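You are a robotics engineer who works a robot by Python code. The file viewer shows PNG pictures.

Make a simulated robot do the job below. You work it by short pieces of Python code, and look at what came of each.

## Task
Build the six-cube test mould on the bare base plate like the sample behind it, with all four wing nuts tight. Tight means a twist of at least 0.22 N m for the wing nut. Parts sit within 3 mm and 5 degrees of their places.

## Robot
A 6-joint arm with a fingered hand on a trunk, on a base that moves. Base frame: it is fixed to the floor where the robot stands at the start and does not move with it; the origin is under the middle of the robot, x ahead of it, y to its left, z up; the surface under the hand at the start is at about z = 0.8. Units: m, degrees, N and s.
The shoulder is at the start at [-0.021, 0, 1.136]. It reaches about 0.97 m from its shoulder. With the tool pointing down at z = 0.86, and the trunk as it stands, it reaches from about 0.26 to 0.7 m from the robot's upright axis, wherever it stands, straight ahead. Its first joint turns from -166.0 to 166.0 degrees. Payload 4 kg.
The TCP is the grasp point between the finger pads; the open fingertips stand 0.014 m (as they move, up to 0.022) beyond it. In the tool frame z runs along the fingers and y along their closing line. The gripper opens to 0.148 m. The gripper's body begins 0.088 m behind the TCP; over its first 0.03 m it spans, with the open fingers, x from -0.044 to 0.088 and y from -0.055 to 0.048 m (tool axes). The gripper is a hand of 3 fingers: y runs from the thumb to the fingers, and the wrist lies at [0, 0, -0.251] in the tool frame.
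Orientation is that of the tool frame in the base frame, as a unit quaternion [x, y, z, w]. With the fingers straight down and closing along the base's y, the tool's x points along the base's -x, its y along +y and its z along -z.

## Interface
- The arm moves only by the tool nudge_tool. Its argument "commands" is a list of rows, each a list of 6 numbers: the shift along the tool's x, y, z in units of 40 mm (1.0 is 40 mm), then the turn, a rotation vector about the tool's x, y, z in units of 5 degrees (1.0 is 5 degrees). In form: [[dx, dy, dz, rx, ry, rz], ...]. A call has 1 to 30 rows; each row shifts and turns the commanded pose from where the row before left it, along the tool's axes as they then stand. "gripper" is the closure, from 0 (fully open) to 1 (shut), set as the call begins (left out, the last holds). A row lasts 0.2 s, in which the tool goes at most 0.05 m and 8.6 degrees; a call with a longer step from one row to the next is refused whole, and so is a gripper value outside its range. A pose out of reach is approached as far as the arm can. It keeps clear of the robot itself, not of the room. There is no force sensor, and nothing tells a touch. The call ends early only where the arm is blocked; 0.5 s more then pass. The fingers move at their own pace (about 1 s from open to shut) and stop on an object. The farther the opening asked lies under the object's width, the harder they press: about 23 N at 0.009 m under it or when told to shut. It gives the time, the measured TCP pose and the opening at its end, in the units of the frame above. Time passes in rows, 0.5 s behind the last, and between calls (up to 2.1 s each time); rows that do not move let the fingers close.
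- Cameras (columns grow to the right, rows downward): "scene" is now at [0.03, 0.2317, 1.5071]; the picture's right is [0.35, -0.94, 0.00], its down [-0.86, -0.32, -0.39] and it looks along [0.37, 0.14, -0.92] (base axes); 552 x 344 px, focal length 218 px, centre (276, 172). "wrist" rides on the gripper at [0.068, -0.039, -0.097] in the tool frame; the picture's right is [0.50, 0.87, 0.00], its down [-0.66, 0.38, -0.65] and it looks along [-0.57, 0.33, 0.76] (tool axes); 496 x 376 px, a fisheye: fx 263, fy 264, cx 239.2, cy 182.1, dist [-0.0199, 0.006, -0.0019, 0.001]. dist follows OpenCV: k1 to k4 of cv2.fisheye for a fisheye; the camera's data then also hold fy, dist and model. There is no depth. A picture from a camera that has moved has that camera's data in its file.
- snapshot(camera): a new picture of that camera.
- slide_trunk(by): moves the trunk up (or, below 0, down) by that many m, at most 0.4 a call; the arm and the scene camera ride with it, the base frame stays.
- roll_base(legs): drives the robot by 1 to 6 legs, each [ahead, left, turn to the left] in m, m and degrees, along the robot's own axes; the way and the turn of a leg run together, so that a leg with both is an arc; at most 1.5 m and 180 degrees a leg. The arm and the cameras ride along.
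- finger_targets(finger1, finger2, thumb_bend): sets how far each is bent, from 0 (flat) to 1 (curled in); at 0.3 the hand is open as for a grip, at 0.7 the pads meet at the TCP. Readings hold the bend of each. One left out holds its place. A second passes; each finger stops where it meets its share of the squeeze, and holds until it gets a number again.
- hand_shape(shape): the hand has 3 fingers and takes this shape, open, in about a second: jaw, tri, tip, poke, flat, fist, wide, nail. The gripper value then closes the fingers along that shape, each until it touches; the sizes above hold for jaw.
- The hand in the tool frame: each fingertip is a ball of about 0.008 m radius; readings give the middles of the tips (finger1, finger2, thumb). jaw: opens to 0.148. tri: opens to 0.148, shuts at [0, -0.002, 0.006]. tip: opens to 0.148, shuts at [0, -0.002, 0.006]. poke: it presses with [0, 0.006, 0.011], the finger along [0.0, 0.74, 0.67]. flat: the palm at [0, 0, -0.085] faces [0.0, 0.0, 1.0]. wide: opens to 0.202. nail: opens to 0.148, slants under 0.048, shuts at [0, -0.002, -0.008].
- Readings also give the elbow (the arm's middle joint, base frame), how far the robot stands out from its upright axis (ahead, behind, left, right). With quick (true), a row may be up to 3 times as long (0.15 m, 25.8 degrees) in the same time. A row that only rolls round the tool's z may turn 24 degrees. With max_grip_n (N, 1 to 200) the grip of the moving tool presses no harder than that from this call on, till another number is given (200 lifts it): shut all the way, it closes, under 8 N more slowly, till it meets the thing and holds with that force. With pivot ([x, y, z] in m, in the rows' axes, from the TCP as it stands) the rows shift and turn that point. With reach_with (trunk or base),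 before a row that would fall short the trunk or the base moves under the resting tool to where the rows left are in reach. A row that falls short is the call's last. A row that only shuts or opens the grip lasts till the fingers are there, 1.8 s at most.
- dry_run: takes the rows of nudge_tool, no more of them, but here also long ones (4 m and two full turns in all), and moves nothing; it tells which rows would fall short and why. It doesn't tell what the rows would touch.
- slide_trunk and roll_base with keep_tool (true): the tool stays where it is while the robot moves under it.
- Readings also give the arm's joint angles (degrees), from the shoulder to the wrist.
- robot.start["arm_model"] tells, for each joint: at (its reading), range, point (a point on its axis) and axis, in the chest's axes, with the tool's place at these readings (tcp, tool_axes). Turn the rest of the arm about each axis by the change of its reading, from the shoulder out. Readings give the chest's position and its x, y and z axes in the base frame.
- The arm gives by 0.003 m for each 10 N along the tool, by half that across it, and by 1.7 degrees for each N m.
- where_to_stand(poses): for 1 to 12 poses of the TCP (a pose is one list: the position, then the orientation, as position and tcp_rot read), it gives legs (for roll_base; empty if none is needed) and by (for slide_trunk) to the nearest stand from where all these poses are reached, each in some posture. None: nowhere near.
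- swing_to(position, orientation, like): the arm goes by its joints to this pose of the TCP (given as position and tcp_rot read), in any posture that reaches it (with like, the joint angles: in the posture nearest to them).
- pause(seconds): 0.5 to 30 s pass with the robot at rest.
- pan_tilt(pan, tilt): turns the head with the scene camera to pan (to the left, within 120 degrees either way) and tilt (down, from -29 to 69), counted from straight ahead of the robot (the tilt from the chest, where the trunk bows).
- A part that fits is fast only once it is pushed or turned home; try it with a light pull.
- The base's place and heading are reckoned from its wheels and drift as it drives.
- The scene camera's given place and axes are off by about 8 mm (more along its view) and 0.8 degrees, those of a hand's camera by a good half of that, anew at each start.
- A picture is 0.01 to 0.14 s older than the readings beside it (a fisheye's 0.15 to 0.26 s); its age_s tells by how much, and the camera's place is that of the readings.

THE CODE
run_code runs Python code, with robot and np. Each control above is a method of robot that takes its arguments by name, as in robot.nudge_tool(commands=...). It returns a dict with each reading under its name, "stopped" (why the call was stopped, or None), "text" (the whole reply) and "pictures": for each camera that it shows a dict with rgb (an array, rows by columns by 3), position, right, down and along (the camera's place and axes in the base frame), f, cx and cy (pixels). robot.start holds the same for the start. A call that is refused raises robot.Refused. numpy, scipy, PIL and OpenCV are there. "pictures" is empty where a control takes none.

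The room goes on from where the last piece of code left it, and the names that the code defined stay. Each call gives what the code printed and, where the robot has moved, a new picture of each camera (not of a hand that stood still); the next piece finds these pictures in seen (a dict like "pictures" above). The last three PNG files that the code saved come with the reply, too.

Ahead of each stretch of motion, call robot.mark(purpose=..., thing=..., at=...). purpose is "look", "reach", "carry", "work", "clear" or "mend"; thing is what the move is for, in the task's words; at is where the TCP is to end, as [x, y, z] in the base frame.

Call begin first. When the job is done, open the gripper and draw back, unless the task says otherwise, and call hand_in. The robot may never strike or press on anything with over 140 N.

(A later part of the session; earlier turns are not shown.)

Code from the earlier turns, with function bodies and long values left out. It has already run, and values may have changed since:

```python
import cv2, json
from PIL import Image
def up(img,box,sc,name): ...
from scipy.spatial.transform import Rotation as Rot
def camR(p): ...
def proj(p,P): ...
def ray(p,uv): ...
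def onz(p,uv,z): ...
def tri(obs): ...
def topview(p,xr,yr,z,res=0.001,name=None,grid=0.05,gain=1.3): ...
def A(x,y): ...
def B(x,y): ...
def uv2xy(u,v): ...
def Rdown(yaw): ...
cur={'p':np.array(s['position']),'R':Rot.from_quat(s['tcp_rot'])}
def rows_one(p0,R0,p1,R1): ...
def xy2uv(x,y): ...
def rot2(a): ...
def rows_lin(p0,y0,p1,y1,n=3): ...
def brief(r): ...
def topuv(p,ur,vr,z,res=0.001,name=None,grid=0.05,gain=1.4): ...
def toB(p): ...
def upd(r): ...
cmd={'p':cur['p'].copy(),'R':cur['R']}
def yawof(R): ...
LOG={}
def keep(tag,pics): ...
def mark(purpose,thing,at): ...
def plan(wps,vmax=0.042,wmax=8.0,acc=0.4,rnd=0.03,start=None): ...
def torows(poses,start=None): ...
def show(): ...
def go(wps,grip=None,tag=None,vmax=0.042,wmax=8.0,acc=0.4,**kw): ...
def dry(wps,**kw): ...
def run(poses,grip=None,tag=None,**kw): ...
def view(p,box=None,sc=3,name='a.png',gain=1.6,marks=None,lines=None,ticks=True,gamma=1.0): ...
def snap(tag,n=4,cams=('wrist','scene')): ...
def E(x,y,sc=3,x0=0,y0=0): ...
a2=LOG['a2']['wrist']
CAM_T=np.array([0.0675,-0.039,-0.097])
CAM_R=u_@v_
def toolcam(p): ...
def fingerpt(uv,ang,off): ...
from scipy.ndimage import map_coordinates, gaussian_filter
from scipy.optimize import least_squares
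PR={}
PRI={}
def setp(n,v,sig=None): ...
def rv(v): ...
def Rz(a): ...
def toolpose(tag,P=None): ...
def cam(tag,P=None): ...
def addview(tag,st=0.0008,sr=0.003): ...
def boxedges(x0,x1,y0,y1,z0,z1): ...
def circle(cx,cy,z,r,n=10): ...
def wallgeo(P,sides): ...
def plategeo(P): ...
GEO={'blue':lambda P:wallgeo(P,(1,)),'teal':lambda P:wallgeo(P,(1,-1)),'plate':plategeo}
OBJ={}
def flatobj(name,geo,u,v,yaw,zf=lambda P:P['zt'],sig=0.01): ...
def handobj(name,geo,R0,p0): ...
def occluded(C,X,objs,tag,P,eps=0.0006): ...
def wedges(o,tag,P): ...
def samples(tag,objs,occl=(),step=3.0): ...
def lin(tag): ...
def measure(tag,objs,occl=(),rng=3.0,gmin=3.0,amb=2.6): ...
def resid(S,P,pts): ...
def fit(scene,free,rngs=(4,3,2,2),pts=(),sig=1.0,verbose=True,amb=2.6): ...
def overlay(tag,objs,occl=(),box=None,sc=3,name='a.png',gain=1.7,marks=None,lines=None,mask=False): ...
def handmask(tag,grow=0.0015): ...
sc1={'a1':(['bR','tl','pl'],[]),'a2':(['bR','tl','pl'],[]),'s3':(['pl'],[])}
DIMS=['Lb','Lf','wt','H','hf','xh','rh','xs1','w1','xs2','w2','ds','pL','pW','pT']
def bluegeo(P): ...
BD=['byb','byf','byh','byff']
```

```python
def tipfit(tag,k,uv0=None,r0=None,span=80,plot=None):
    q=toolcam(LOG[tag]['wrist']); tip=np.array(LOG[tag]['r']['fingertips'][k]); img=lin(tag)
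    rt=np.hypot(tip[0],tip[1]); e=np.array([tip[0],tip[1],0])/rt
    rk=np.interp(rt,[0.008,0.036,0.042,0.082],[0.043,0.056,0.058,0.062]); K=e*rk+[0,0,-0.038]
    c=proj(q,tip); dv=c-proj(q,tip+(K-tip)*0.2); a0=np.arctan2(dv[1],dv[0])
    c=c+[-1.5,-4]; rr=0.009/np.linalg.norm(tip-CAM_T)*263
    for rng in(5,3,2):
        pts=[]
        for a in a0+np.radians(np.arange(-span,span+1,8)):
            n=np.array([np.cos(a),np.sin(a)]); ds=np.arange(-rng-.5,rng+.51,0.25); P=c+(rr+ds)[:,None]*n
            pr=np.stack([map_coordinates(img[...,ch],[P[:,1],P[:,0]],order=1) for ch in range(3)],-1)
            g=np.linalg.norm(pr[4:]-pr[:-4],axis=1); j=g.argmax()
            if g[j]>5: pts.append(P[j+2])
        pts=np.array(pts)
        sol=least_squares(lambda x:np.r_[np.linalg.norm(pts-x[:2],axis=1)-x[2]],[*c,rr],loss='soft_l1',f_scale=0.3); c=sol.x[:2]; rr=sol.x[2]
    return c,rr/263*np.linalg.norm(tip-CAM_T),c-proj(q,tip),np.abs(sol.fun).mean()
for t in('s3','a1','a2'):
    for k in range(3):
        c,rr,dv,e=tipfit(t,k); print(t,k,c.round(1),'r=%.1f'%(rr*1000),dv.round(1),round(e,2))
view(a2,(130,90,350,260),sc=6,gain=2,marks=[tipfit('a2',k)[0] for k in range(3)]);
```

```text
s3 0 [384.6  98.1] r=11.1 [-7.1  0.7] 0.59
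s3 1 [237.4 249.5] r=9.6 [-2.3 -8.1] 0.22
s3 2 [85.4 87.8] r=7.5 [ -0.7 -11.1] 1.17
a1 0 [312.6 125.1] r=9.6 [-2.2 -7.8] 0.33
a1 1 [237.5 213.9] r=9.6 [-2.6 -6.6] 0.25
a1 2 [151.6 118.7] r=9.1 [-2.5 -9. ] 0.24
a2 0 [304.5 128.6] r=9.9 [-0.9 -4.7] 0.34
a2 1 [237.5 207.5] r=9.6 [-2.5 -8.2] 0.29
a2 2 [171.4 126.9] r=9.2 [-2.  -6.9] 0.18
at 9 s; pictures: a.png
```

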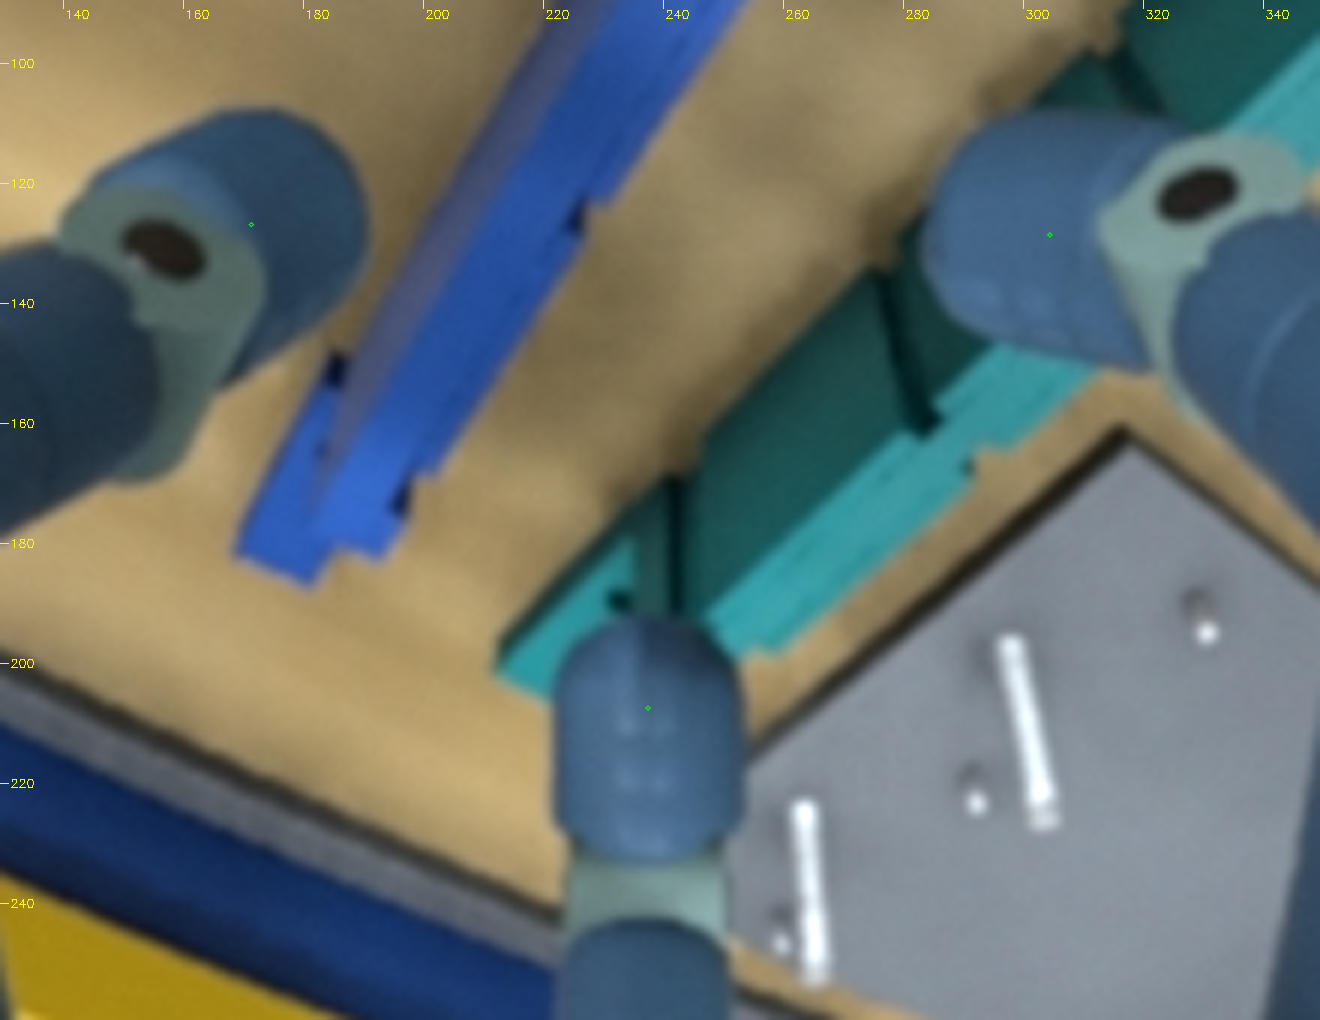

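```python
def tippts(tag,ks=(0,1,2),sg=1.5):
    out=[]
    for k in ks:
        c=tipfit(tag,k)[0]; tip=np.array(LOG[tag]['r']['fingertips'][k])
        def f(P,tag=tag,tip=tip):
            R,p=toolpose(tag,P); return p+R@tip
        out.append((tag,f,c,sg))
    return out
TP=tippts('a1')+tippts('a2')+tippts('s3',(1,))
fit(sc1,['bR_','tl_','pl_','zt','a1_','a2_','s3_','he_']+DIMS+BD,rngs=(2,1.5),pts=TP)
for t in('a1','a2'):
    R,p=toolpose(t); L=LOG[t]
    print(t,'cam-derived',L['p0'],'fit',p,'read',L['p'],'cmd',L['cp'], np.degrees((Rot.from_matrix(R)*L['cR'].inv()).as_rotvec()), np.degrees((L['R']*L['cR'].inv()).as_rotvec()))
```

```text
a1/bR n=109 mad=0.10; a1/tl n=141 mad=0.15; a1/pl n=174 mad=0.25; a2/bR n=255 mad=0.10; a2/tl n=296 mad=0.17; a2/pl n=76 mad=0.08; s3/pl n=120 mad=0.13; pts [-0.4  0.5  0.5 -0.2  0.9  1.3 -1.6 -2.6  0.4  1.3  0.2 -0.9  0.4  2. ]
he_tx=-0.57(0.67), he_ty=1.99(0.59), he_tz=-1.93(0.89), he_rx=-0.59(0.17), he_ry=-0.11(0.21), he_rz=-0.30(0.18), zt=791.19(1.60), Lb=99.57(0.54), Lf=147.73(0.82), wt=16.01(0.19), H=48.85(0.47), hf=10.41(0.54), xh=114.18(0.70), rh=2.99(0.29), xs1=27.46(0.29), w1=5.81(0.46), xs2=84.37(0.46), w2=9.87(0.42), ds=3.95(0.20), pL=154.40(0.76), pW=83.88(0.46), pT=7.85(0.55), a1_tx=-0.22(0.66), a1_ty=0.24(0.68), a1_tz=0.44(0.64), a1_rx=0.05(0.13), a1_ry=-0.01(0.14), a1_rz=-0.04(0.13), a2_tx=0.31(0.71), a2_ty=-0.04(0.74), a2_tz=-0.38(0.69), a2_rx=0.01(0.14), a2_ry=-0.09(0.14), a2_rz=0.01(0.14), s3_tx=-0.18(0.74), s3_ty=-0.25(0.75), s3_tz=-0.08(0.77), s3_rx=-0.09(0.14), s3_ry=0.06(0.14), s3_rz=-0.02(0.16), bR_u=524.38(1.01), bR_v=-113.31(0.82), bR_a=5.32(0.27), tl_u=522.40(0.92), tl_v=-36.77(0.78), tl_a=-1.56(0.27), pl_u=638.21(1.52), pl_v=169.00(1.36), pl_a=-91.10(0.29), byb=5.86(0.19), byf=9.59(0.53), byh=-1.27(0.82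), byff=8.07(0.42)
a1 cam-derived [0.5407 0.0903 0.9774] fit [0.5405 0.0905 0.9779] read [0.5407 0.0887 0.9794] cmd [0.54 0.09 0.98] [0.2251 0.1036 0.4381] [0.1183 0.1107 0.3487]
a2 cam-derived [ 0.5215 -0.1142  0.9305] fit [ 0.5218 -0.1143  0.9302] read [ 0.5206 -0.1155  0.9313] cmd [ 0.52  -0.114  0.93 ] [ 0.0854 -0.1688  0.1683] [ 0.1082 -0.1208  0.1923]
at 9 s; pictures: none, as the robot has not moved
```

```python
def objpose(o,tag=None): return OBJ[o][1](PR,tag)
def hold(n=1): return [(cmd['p'].copy(),cmd['R'])]*n
R,p=objpose('bR'); g=p+R@np.array([0,0.001+0.0045,0.042]); yw=np.degrees(PR['bR_a'])
g=g-np.array([0.001,-0.0003,0]); yw-=0.2
print(g,yw)
mark('reach','blue side wall',g)
go([(g+[0,0,0.04],Rdown(yw)),(g,Rdown(yw))],vmax=0.03)
snap('g1a')
run(hold(1),grip=1.0)
d=snap('g1b'); print(cur['r']['fingertips'])
addview('g1a'); addview('g1b')
overlay('g1a',['bR','tl','pl'],name='a.png'); overlay('g1b',['bR','tl','pl'],name='b.png',mask=True)
```

```text
[ 0.5229 -0.1075  0.8332] 5.117825036976997
t=10.6 stop=None p=[ 0.5243 -0.1082  0.8323] yaw=5.22 err_mm=[ 1.4 -0.7 -0.9] err_deg=[ 0.23 -0.01  0.1 ] open=0.0559 bend=[0.55, 0.55, 0.55] j=[58.0, 37.9, 0.0, 117.1, 16.1, 22.2, -148.7]
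t=12.9 stop=None p=[ 0.524  -0.1084  0.8324] yaw=5.11 err_mm=[ 1.1 -0.9 -0.8] err_deg=[ 0.11 -0.12 -0.01] open=0.0188 bend=[0.69, 0.71, 0.67] j=[57.9, 37.9, 0.0, 117.3, 16.2, 21.9, -148.6]
[[0.0089, 0.0121, 0.0007], [-0.0039, 0.0117, -0.0002], [0.0003, -0.0117, 0.0053]]
at 13 s; pictures: scene, wrist, a.png, b.png
```

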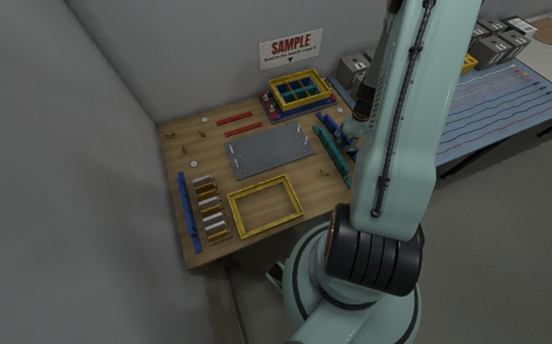

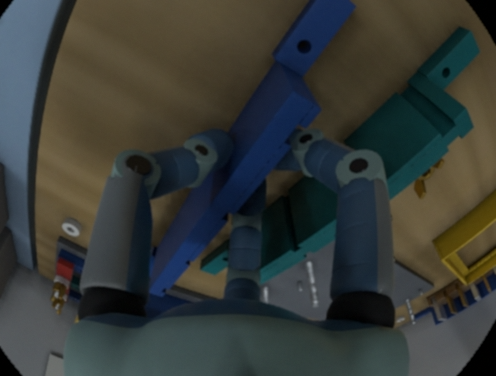

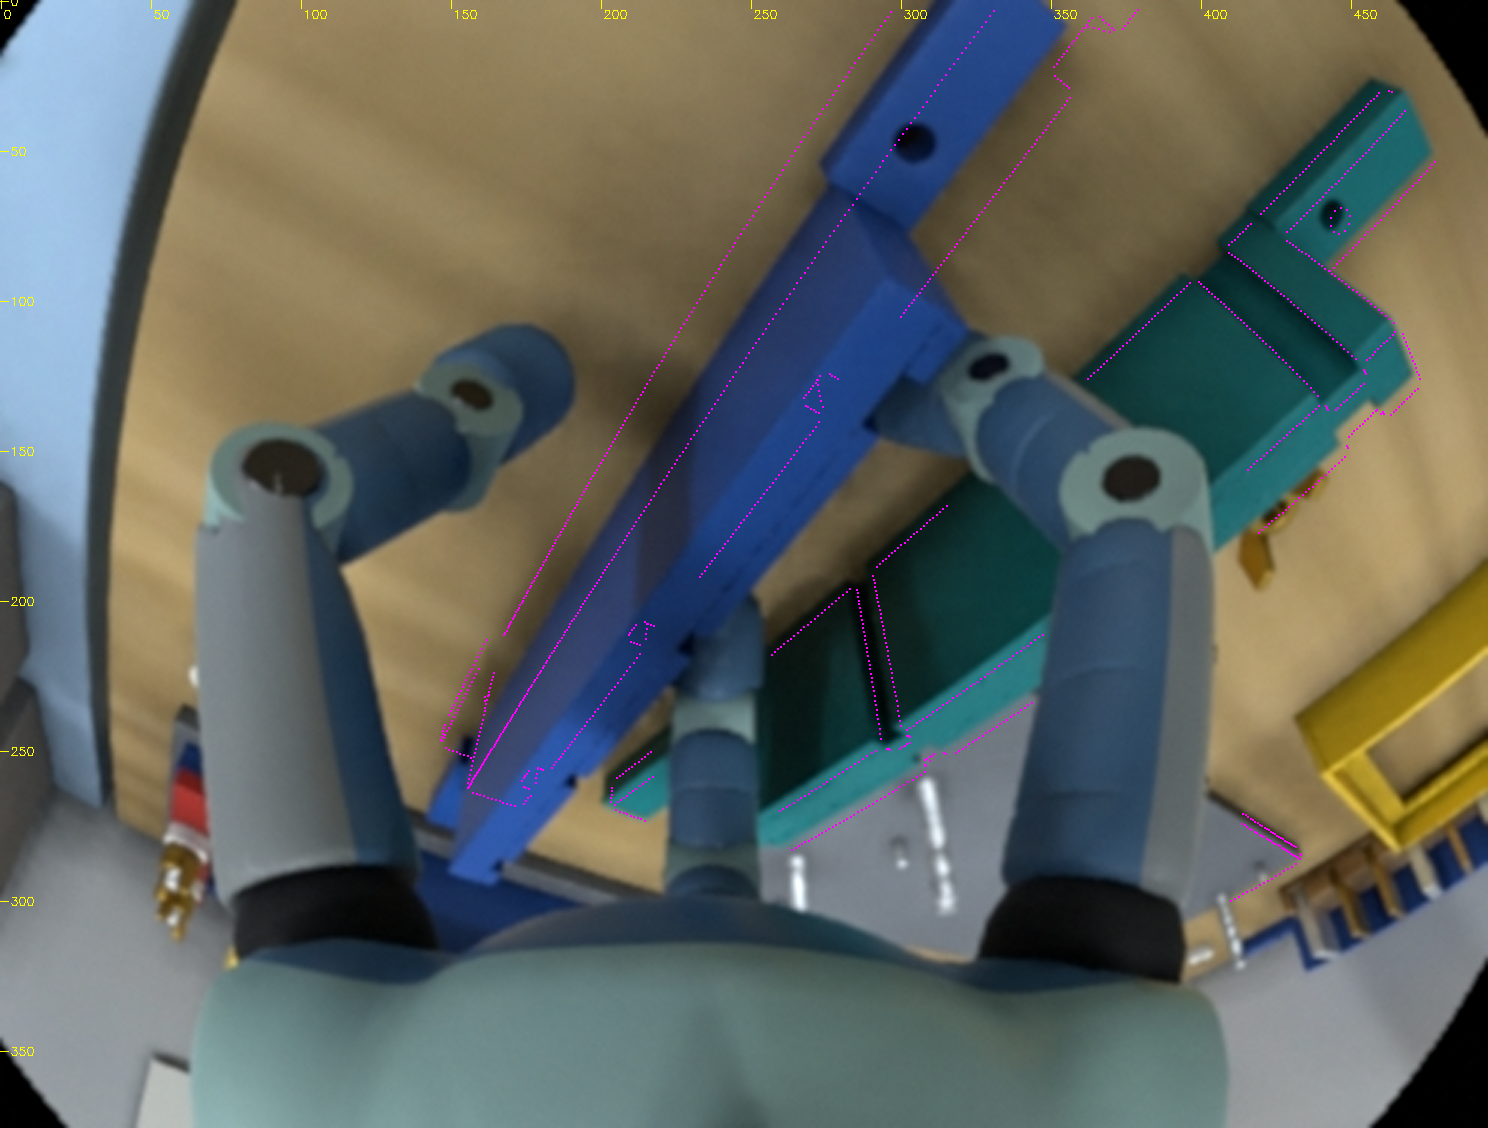

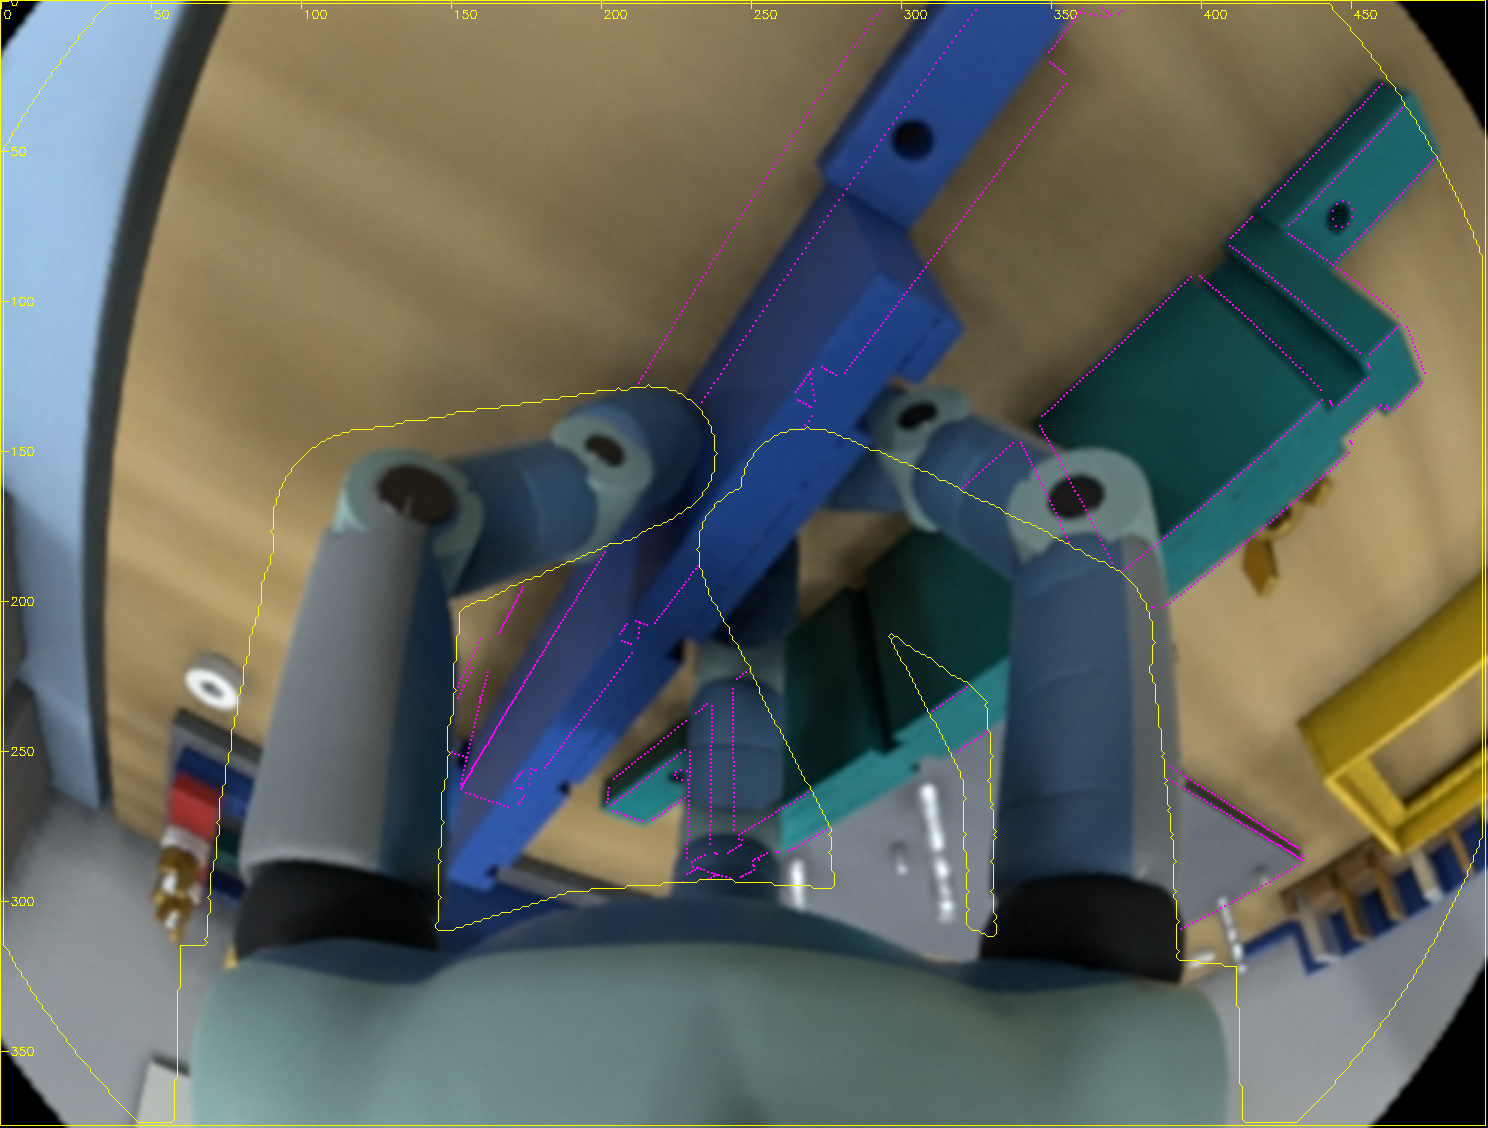

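```python
def objpt(o,X,tag=None):
    def f(P):
        R,p=OBJ[o][1](P,tag); x=X(P) if callable(X) else np.array(X,float); return p+R@x
    return f
for t,nm,hole,corner in(('g1a','bR2',E(914,142),E(968,328)),('g1b','bR3',E(913,139),E(964,326))):
    flatobj(nm,'blue',0.575,-0.108,5.0,sig=0.03)
    fit({t:(['tl','pl'],[nm])},[t+'_'],rngs=(4,3,2),verbose=1)
    pts=[(t,objpt(nm,lambda P:np.array([-P['xh'],P['byh'],P['hf']])),np.array(hole),0.5),(t,objpt(nm,lambda P:np.array([-P['Lb'],0.008,P['H']])),np.array(corner),1),
         (t,objpt(nm,lambda P:np.array([P['Lb'],0.008,P['H']])),np.array(E(494,884) if t=='g1a' else E(492,889)),1)]
    fit({},[nm+'_'],rngs=(0,),pts=pts)
    fit({t:([nm,'tl','pl'],[])},[nm+'_',t+'_'],rngs=(3,2,2))
overlay('g1a',['bR2','tl','pl'],name='a.png',marks=[toolpose('g1a')[1]+toolpose('g1a')[0]@np.array(x) for x in LOG['g1a']['r']['fingertips']])
overlay('g1b',['bR3','tl','pl'],name='b.png',box=(120,60,400,310),sc=5,gain=2.2,marks=[toolpose('g1b')[1]+toolpose('g1b')[0]@np.array(x) for x in LOG['g1b']['r']['fingertips']])
im=np.concatenate([view(LOG[t]['scene'],(290,70,400,200),5,None) for t in('a2','g1a')],1); Image.fromarray(im).save('c.png')
for t,nm in(('g1a','bR2'),('g1b','bR3')):
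    R,p=toolpose(t); Ro,po=objpose(nm); print(R.T@(po-p), np.degrees(PR[nm+'_a'])-yawof(Rot.from_matrix(R)))
```

```text
g1a/tl n=346 mad=0.18; g1a/pl n=36 mad=0.31; 
pts [ 0.  -0.3 -0.   1.1 -0.1  0.2]
bR2_u=576.61(0.22), bR2_v=-96.99(0.49), bR2_a=5.05(0.25)
g1a/bR2 n=361 mad=0.26; g1a/tl n=347 mad=0.21; g1a/pl n=34 mad=0.26; 
g1a_tx=-0.65(0.16), g1a_ty=2.29(0.16), g1a_tz=0.36(0.14), g1a_rx=0.46(0.08), g1a_ry=0.05(0.07), g1a_rz=-0.08(0.07), bR2_u=576.47(0.20), bR2_v=-97.43(0.15), bR2_a=4.99(0.07)
g1b/tl n=334 mad=0.29; g1b/pl n=64 mad=0.30; 
pts [-0.3 -0.6  1.   2.1 -0.3  0.5]
bR3_u=576.05(0.22), bR3_v=-97.48(0.48), bR3_a=5.19(0.25)
g1b/bR3 n=339 mad=0.20; g1b/tl n=336 mad=0.27; g1b/pl n=63 mad=0.35; 
g1b_tx=-1.74(0.17), g1b_ty=0.95(0.19), g1b_tz=-0.60(0.15), g1b_rx=0.09(0.07), g1b_ry=-0.07(0.07), g1b_rz=-0.21(0.07), bR3_u=575.95(0.21), bR3_v=-98.36(0.16), bR3_a=4.89(0.07)
[-0.0535  0.004   0.0423] -0.12504512575366178
[-0.0532  0.0029  0.0401] 0.006058282153338368
at 13 s; pictures: a.png, b.png, c.png
```

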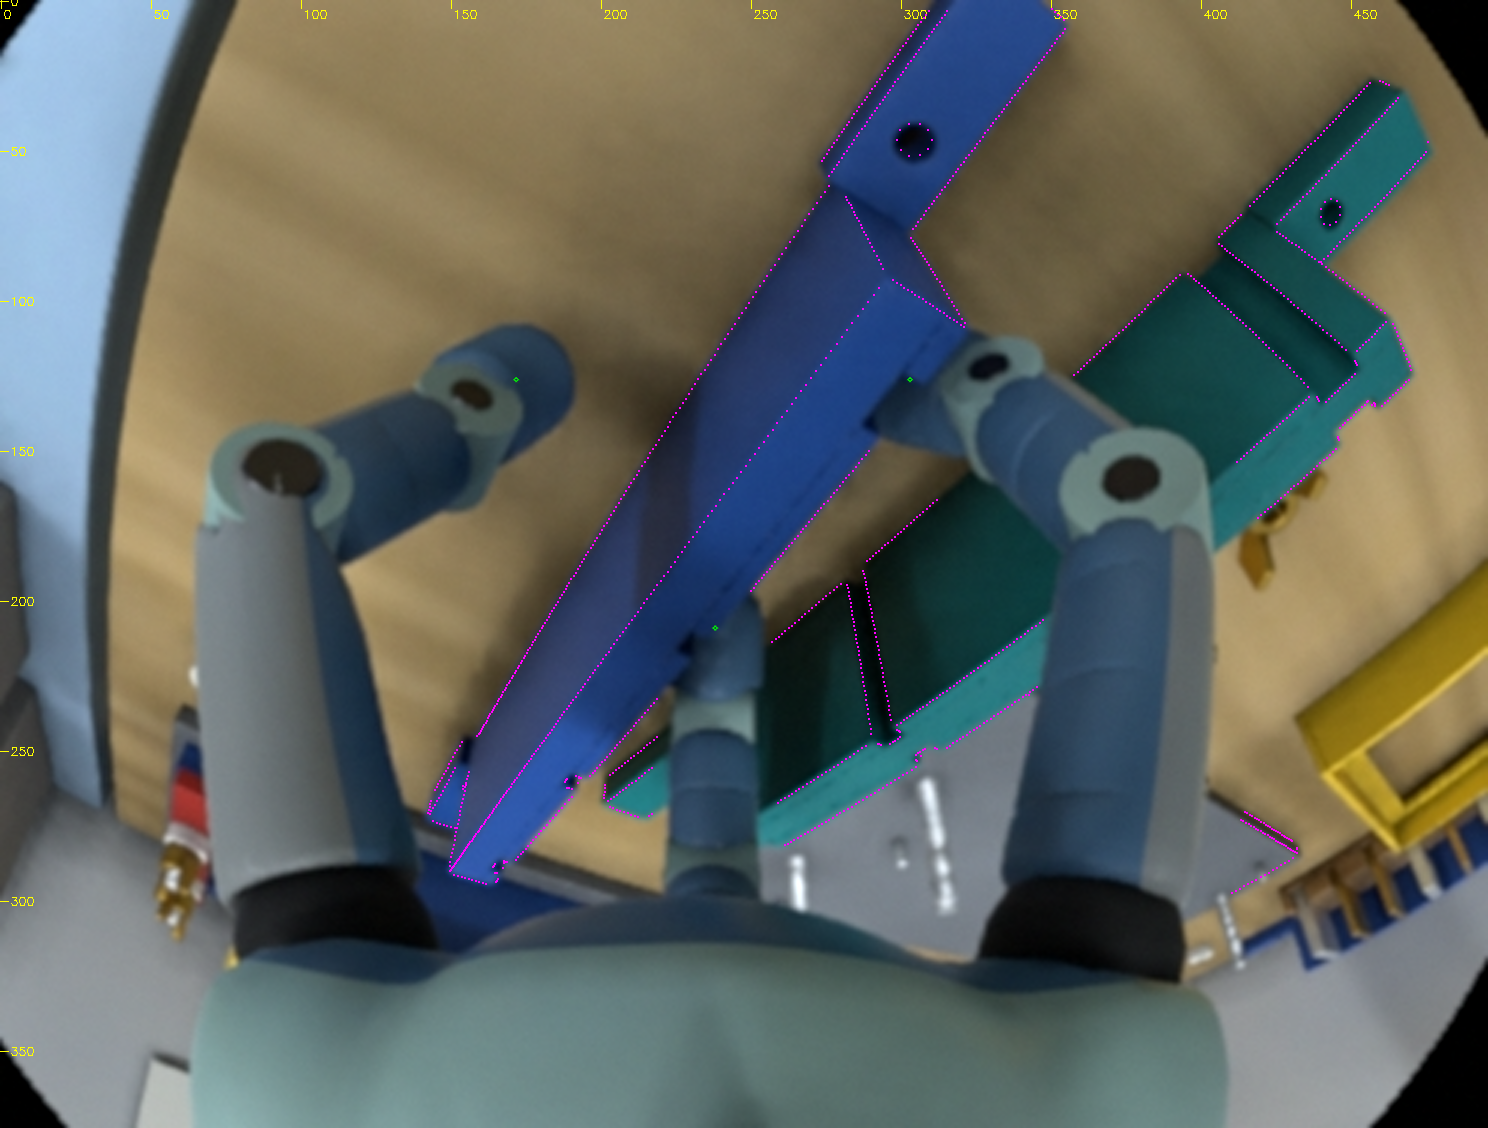

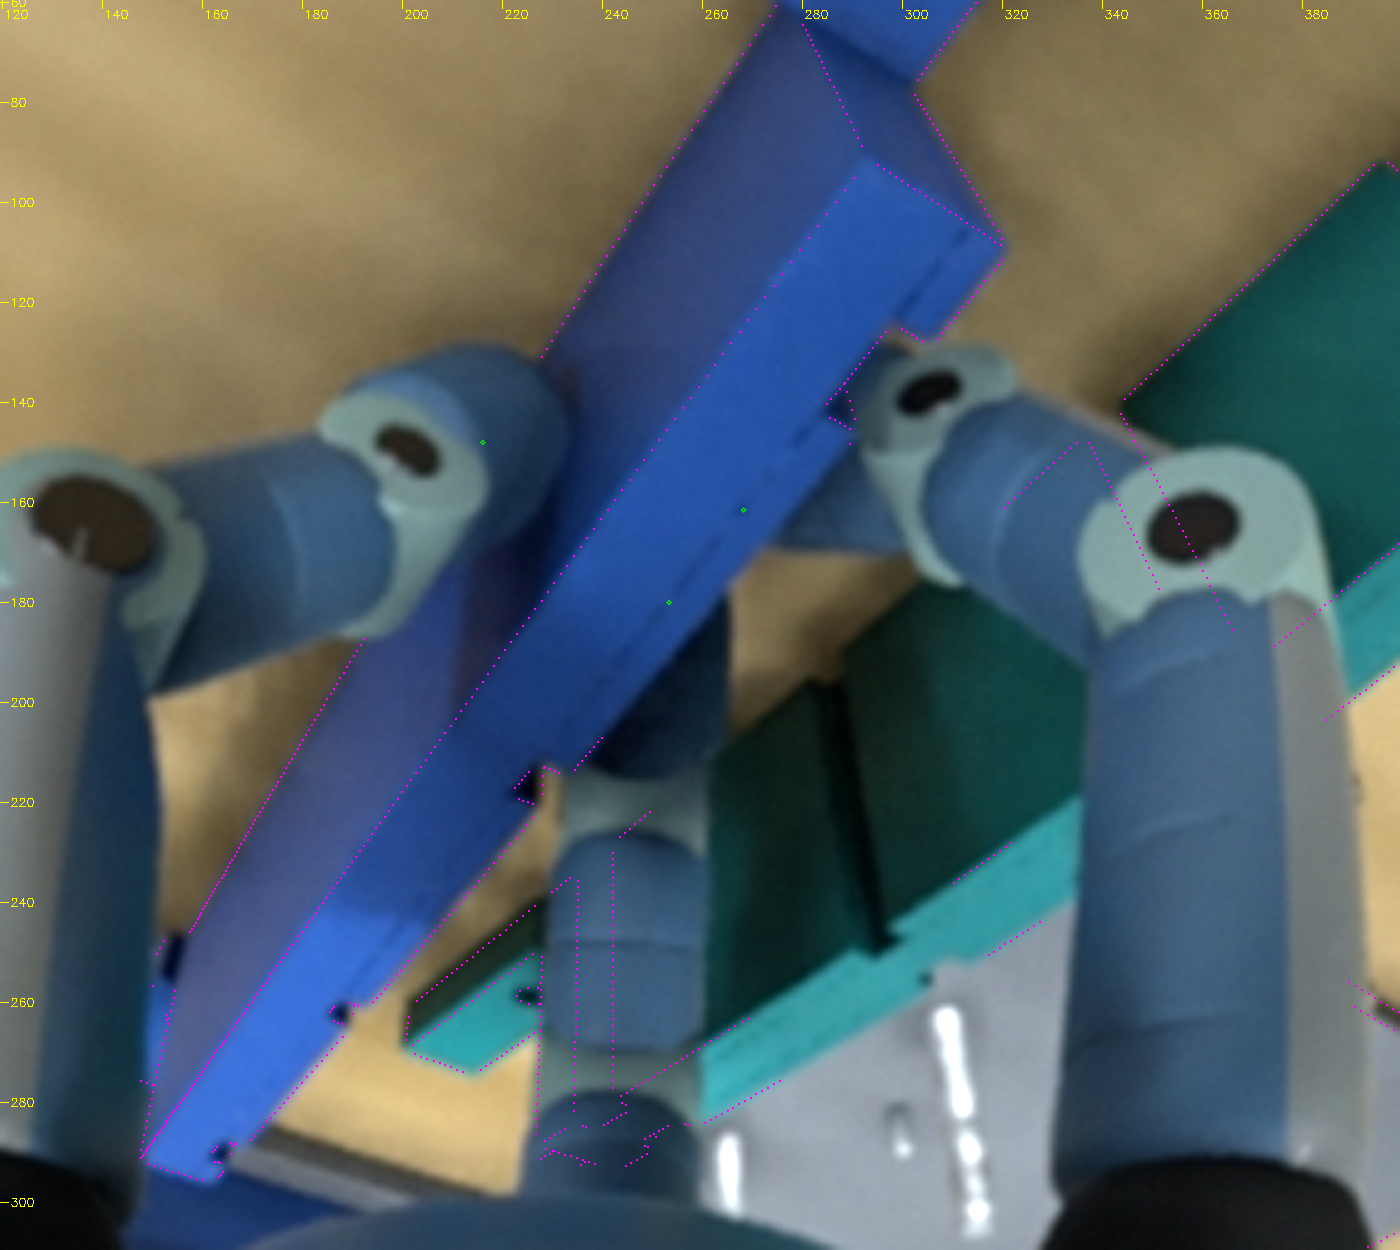

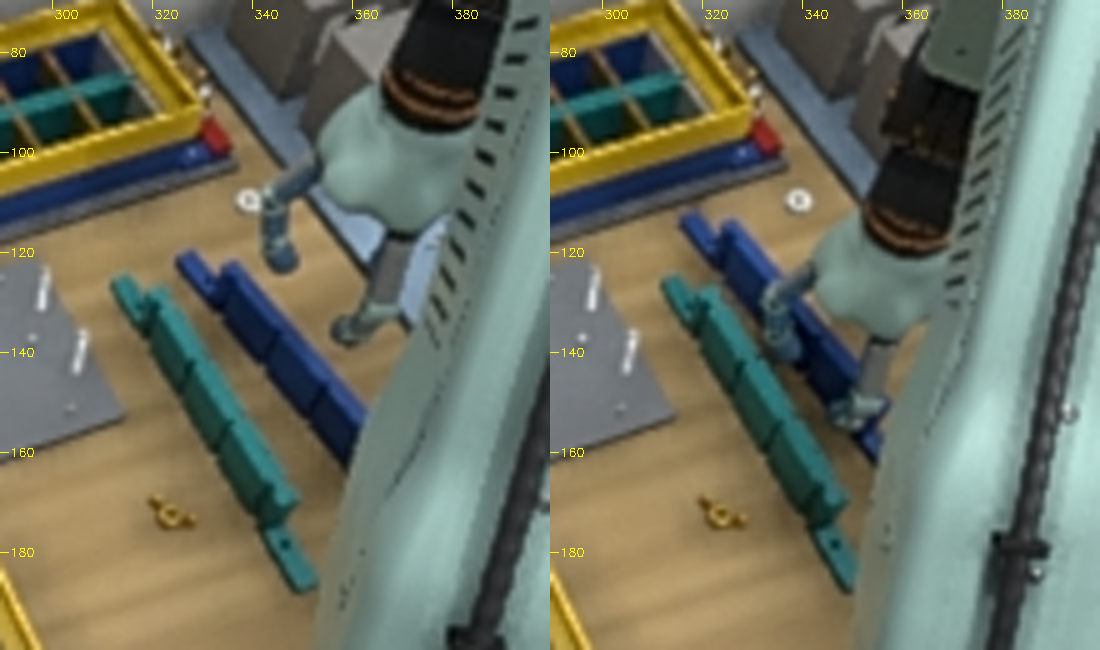

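```python
R,p=objpose('bR3'); g=p+R@np.array([0,0.001+0.0045,0.042]); yw=np.degrees(PR['bR3_a'])
Rt,pt=toolpose('g1b'); off=pt-cmd['p']; print(off)
g=g-np.array([0.0005,0.0005,-0.0005]); print(g)
mark('mend','blue side wall',g)
n=R@np.array([0,1,0]); side=cmd['p']+n*((g-cmd['p'])@n)
run(hold(2)+plan([(side+(g-side)*0.15,Rdown(yw)),(g,Rdown(yw))],vmax=0.02),grip=0.56)
snap('g1c'); addview('g1c')
flatobj('bR4','blue',PR['bR3_u'],PR['bR3_v'],np.degrees(PR['bR3_a']))
fit({'g1c':(['bR4','tl','pl'],[])},['bR4_','g1c_'],rngs=(5,3,2,2))
R,p=toolpose('g1c'); Ro,po=objpose('bR4'); print(R.T@(po-p), np.degrees(PR['bR4_a'])-yawof(Rot.from_matrix(R)),cur['r']['fingertips'])
overlay('g1c',['bR4','tl','pl'],name='a.png')
```

```text
[ 0.0002  0.0016 -0.0021]
[ 0.575  -0.0934  0.8337]
t=15.6 stop=None p=[ 0.5765 -0.0947  0.8348] yaw=5.34 err_mm=[ 1.5 -1.3  1.1] err_deg=[0.12 0.11 0.45] open=0.0654 bend=[0.52, 0.53, 0.52] j=[52.8, 39.7, 0.0, 110.5, 12.8, 26.2, -140.0]
g1c/bR4 n=378 mad=0.16; g1c/tl n=294 mad=0.15; g1c/pl n=102 mad=0.40; 
g1c_tx=-2.14(0.14), g1c_ty=2.35(0.16), g1c_tz=-0.71(0.13), g1c_rx=0.07(0.07), g1c_ry=0.09(0.07), g1c_rz=0.07(0.07), bR4_u=576.47(0.19), bR4_v=-98.01(0.13), bR4_a=5.22(0.07)
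[-0.0015 -0.0058  0.0422] 0.009468022587105551 [[0.0353, 0.0213, 0.0058], [-0.0353, 0.02, 0.0061], [-0.001, -0.0395, 0.0057]]
at 16 s; pictures: scene, wrist, a.png
```

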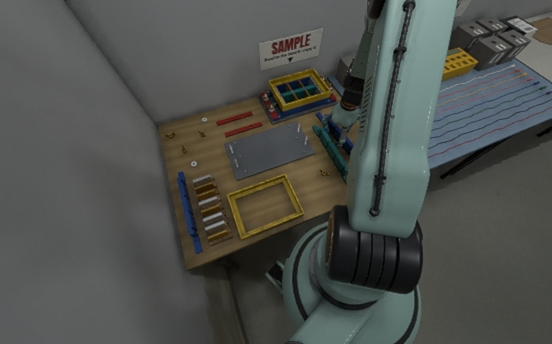

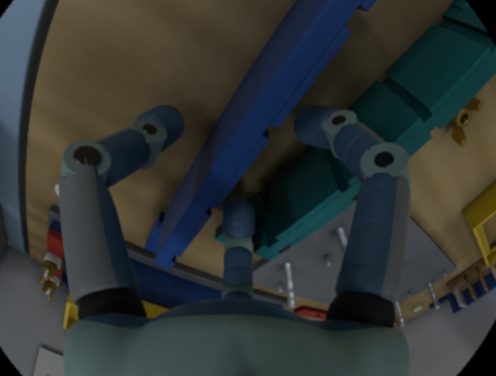

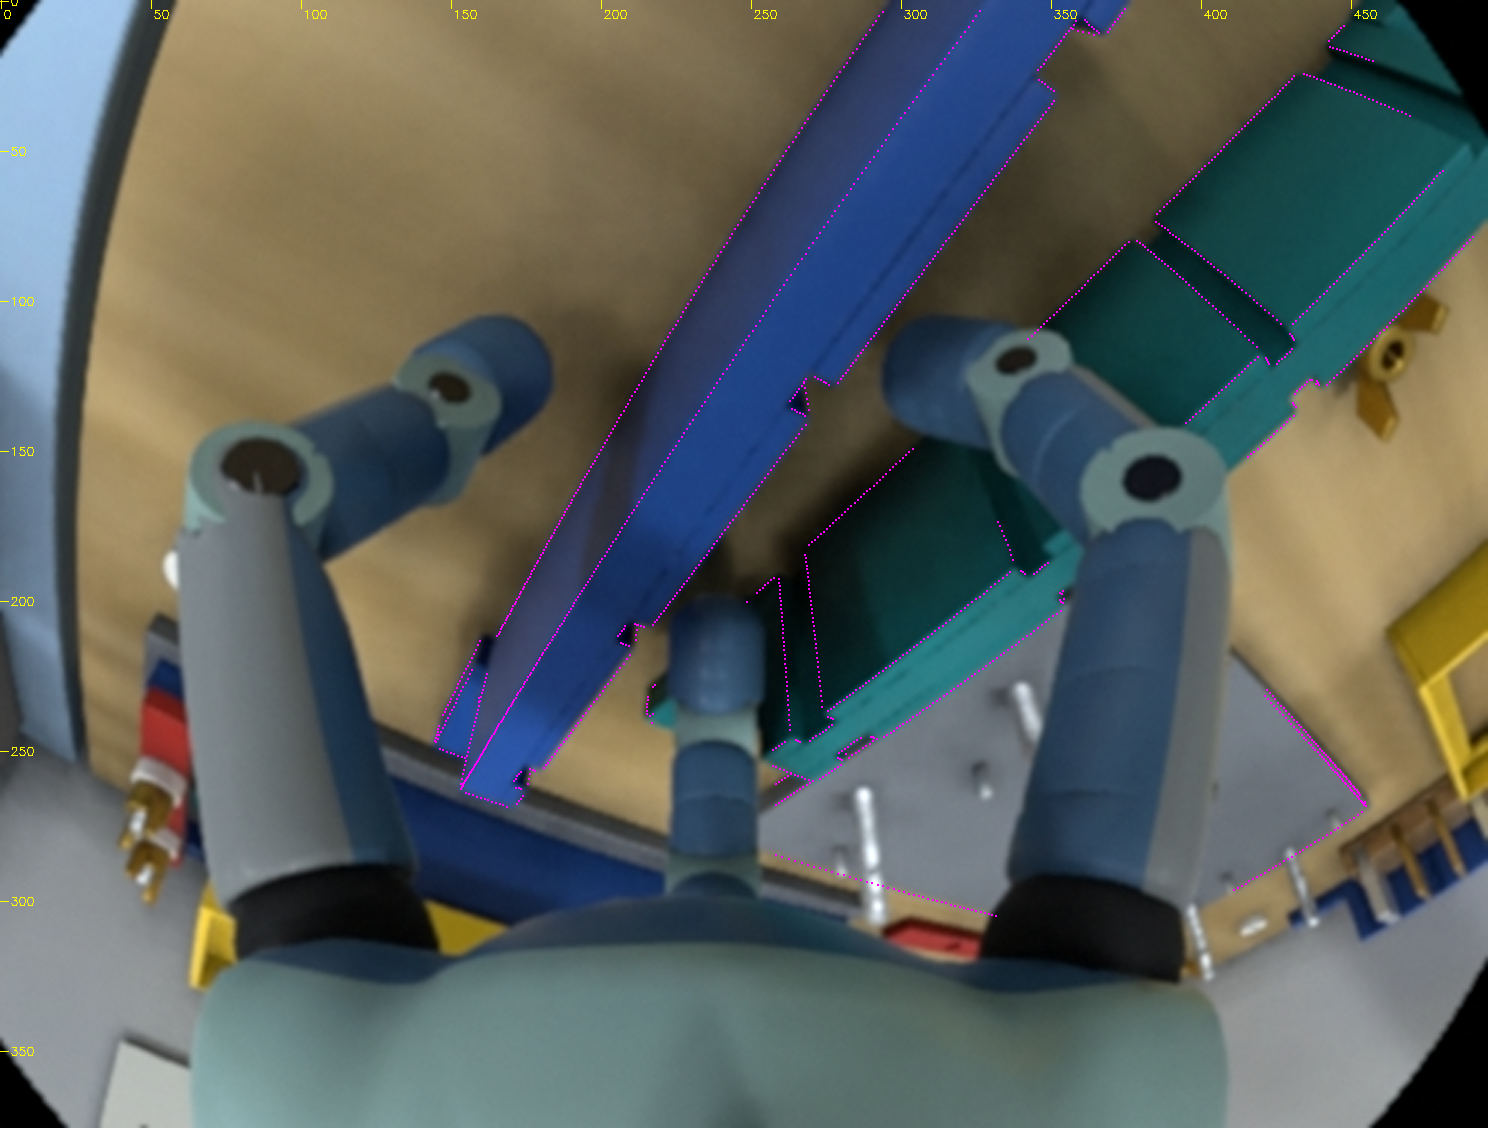

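```python
mark('reach','blue side wall',cmd['p'])
run(hold(1),grip=1.0,max_grip_n=12)
snap('g1d'); addview('g1d'); print(cur['r']['fingertips'])
flatobj('bR5','blue',PR['bR4_u'],PR['bR4_v'],np.degrees(PR['bR4_a']))
fit({'g1d':(['bR5','tl','pl'],[])},['bR5_','g1d_'],rngs=(5,3,2,2))
R,p=toolpose('g1d'); Ro,po=objpose('bR5'); print(R.T@(po-p), np.degrees(PR['bR5_a'])-yawof(Rot.from_matrix(R)))
overlay('g1d',['bR5','tl','pl'],name='a.png',mask=True,marks=[p+R@np.array(x) for x in cur['r']['fingertips']])
```

```text
t=18.1 stop=None p=[ 0.5761 -0.0929  0.8343] yaw=5.34 err_mm=[1.1 0.5 0.6] err_deg=[ 0.11 -0.01  0.45] open=0.0153 bend=[0.68, 0.69, 0.62] j=[52.8, 39.7, 0.0, 110.6, 13.0, 26.2, -140.1]
[[0.0083, 0.0059, 0.0071], [-0.008, 0.0057, 0.0079], [0.0, -0.0226, 0.006]]
g1d/bR5 n=322 mad=0.19; g1d/tl n=284 mad=0.13; g1d/pl n=121 mad=0.32; 
g1d_tx=-1.20(0.14), g1d_ty=0.58(0.16), g1d_tz=0.44(0.13), g1d_rx=0.09(0.06), g1d_ry=0.05(0.07), g1d_rz=-0.01(0.07), bR5_u=576.38(0.21), bR5_v=-97.89(0.14), bR5_a=5.24(0.08)
[-0.0009 -0.0058  0.0421] 0.004695418994359102
at 18 s; pictures: scene, wrist, a.png
```

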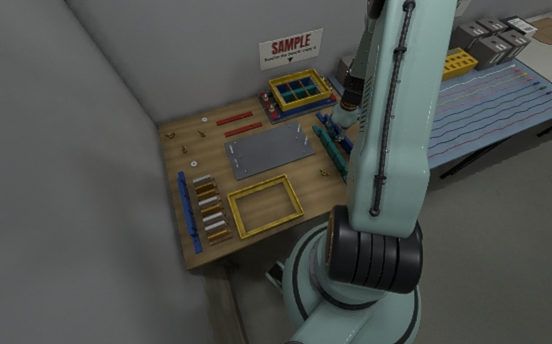

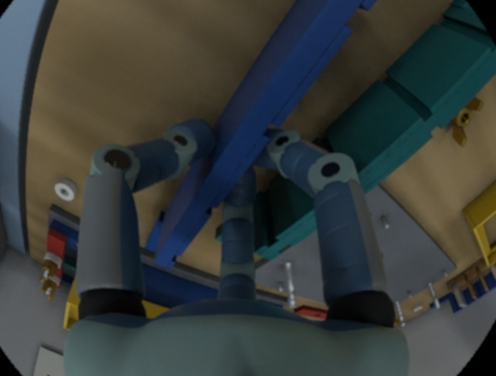

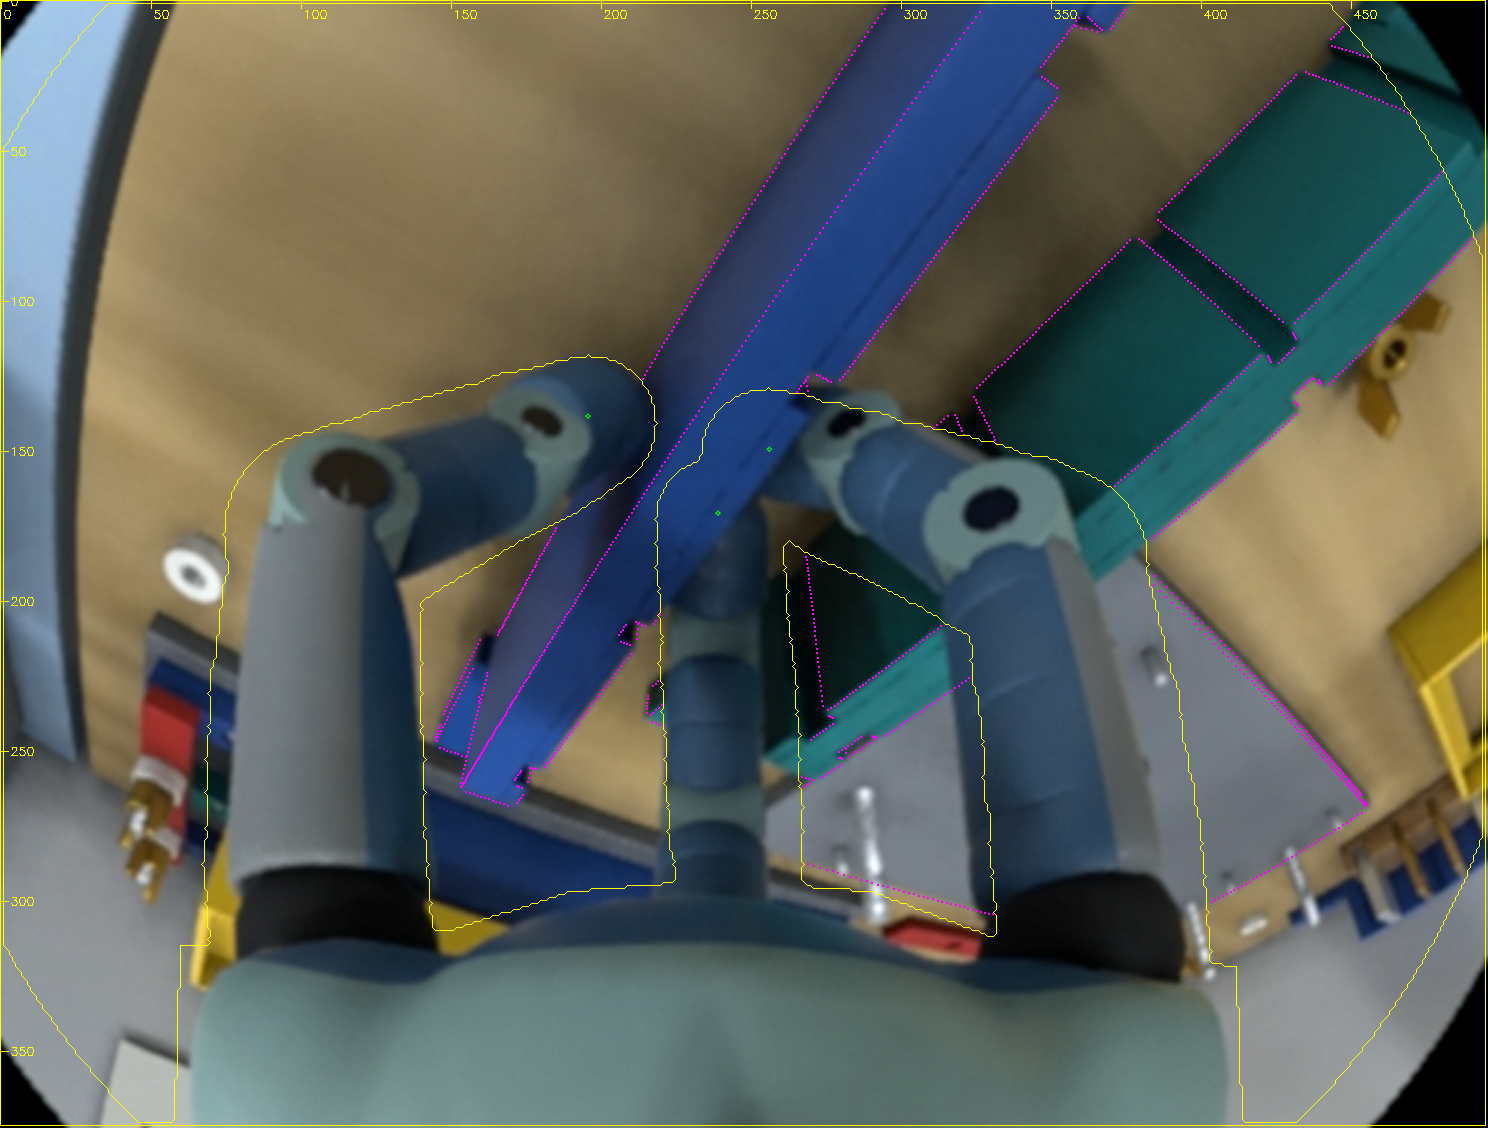

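```python
mark('carry','blue side wall',[0.578,0.168,0.842])
p0=cmd['p'].copy()
go([(p0+[0,0,0.07],cmd['R']),(p0+[0,0.02,0.088],Rdown(-2)),([0.576,0.06,0.925],Rdown(-45))])
snap('c1'); addview('c1'); print(cur['r']['fingertips'])
Rt,pt=toolpose('g1d'); Ro,po=objpose('bR5')
handobj('hb1','blue',Rt.T@Ro,Rt.T@(po-pt))
overlay('c1',['hb1','pl','tl'],name='a.png')
```

```text
t=20.6 stop=None p=[0.5756 0.0581 0.9254] yaw=-45.04 err_mm=[-0.4 -1.9  0.4] err_deg=[ 0.2  -0.11 -0.04] open=0.0000 bend=[0.7, 0.7, 0.7] j=[35.6, 20.4, 0.0, 123.7, 8.3, 30.4, -68.1]
[[0.0051, 0.0031, 0.0056], [-0.0051, 0.0031, 0.0066], [0.0005, -0.0069, 0.0056]]
at 21 s; pictures: scene, wrist, a.png
```

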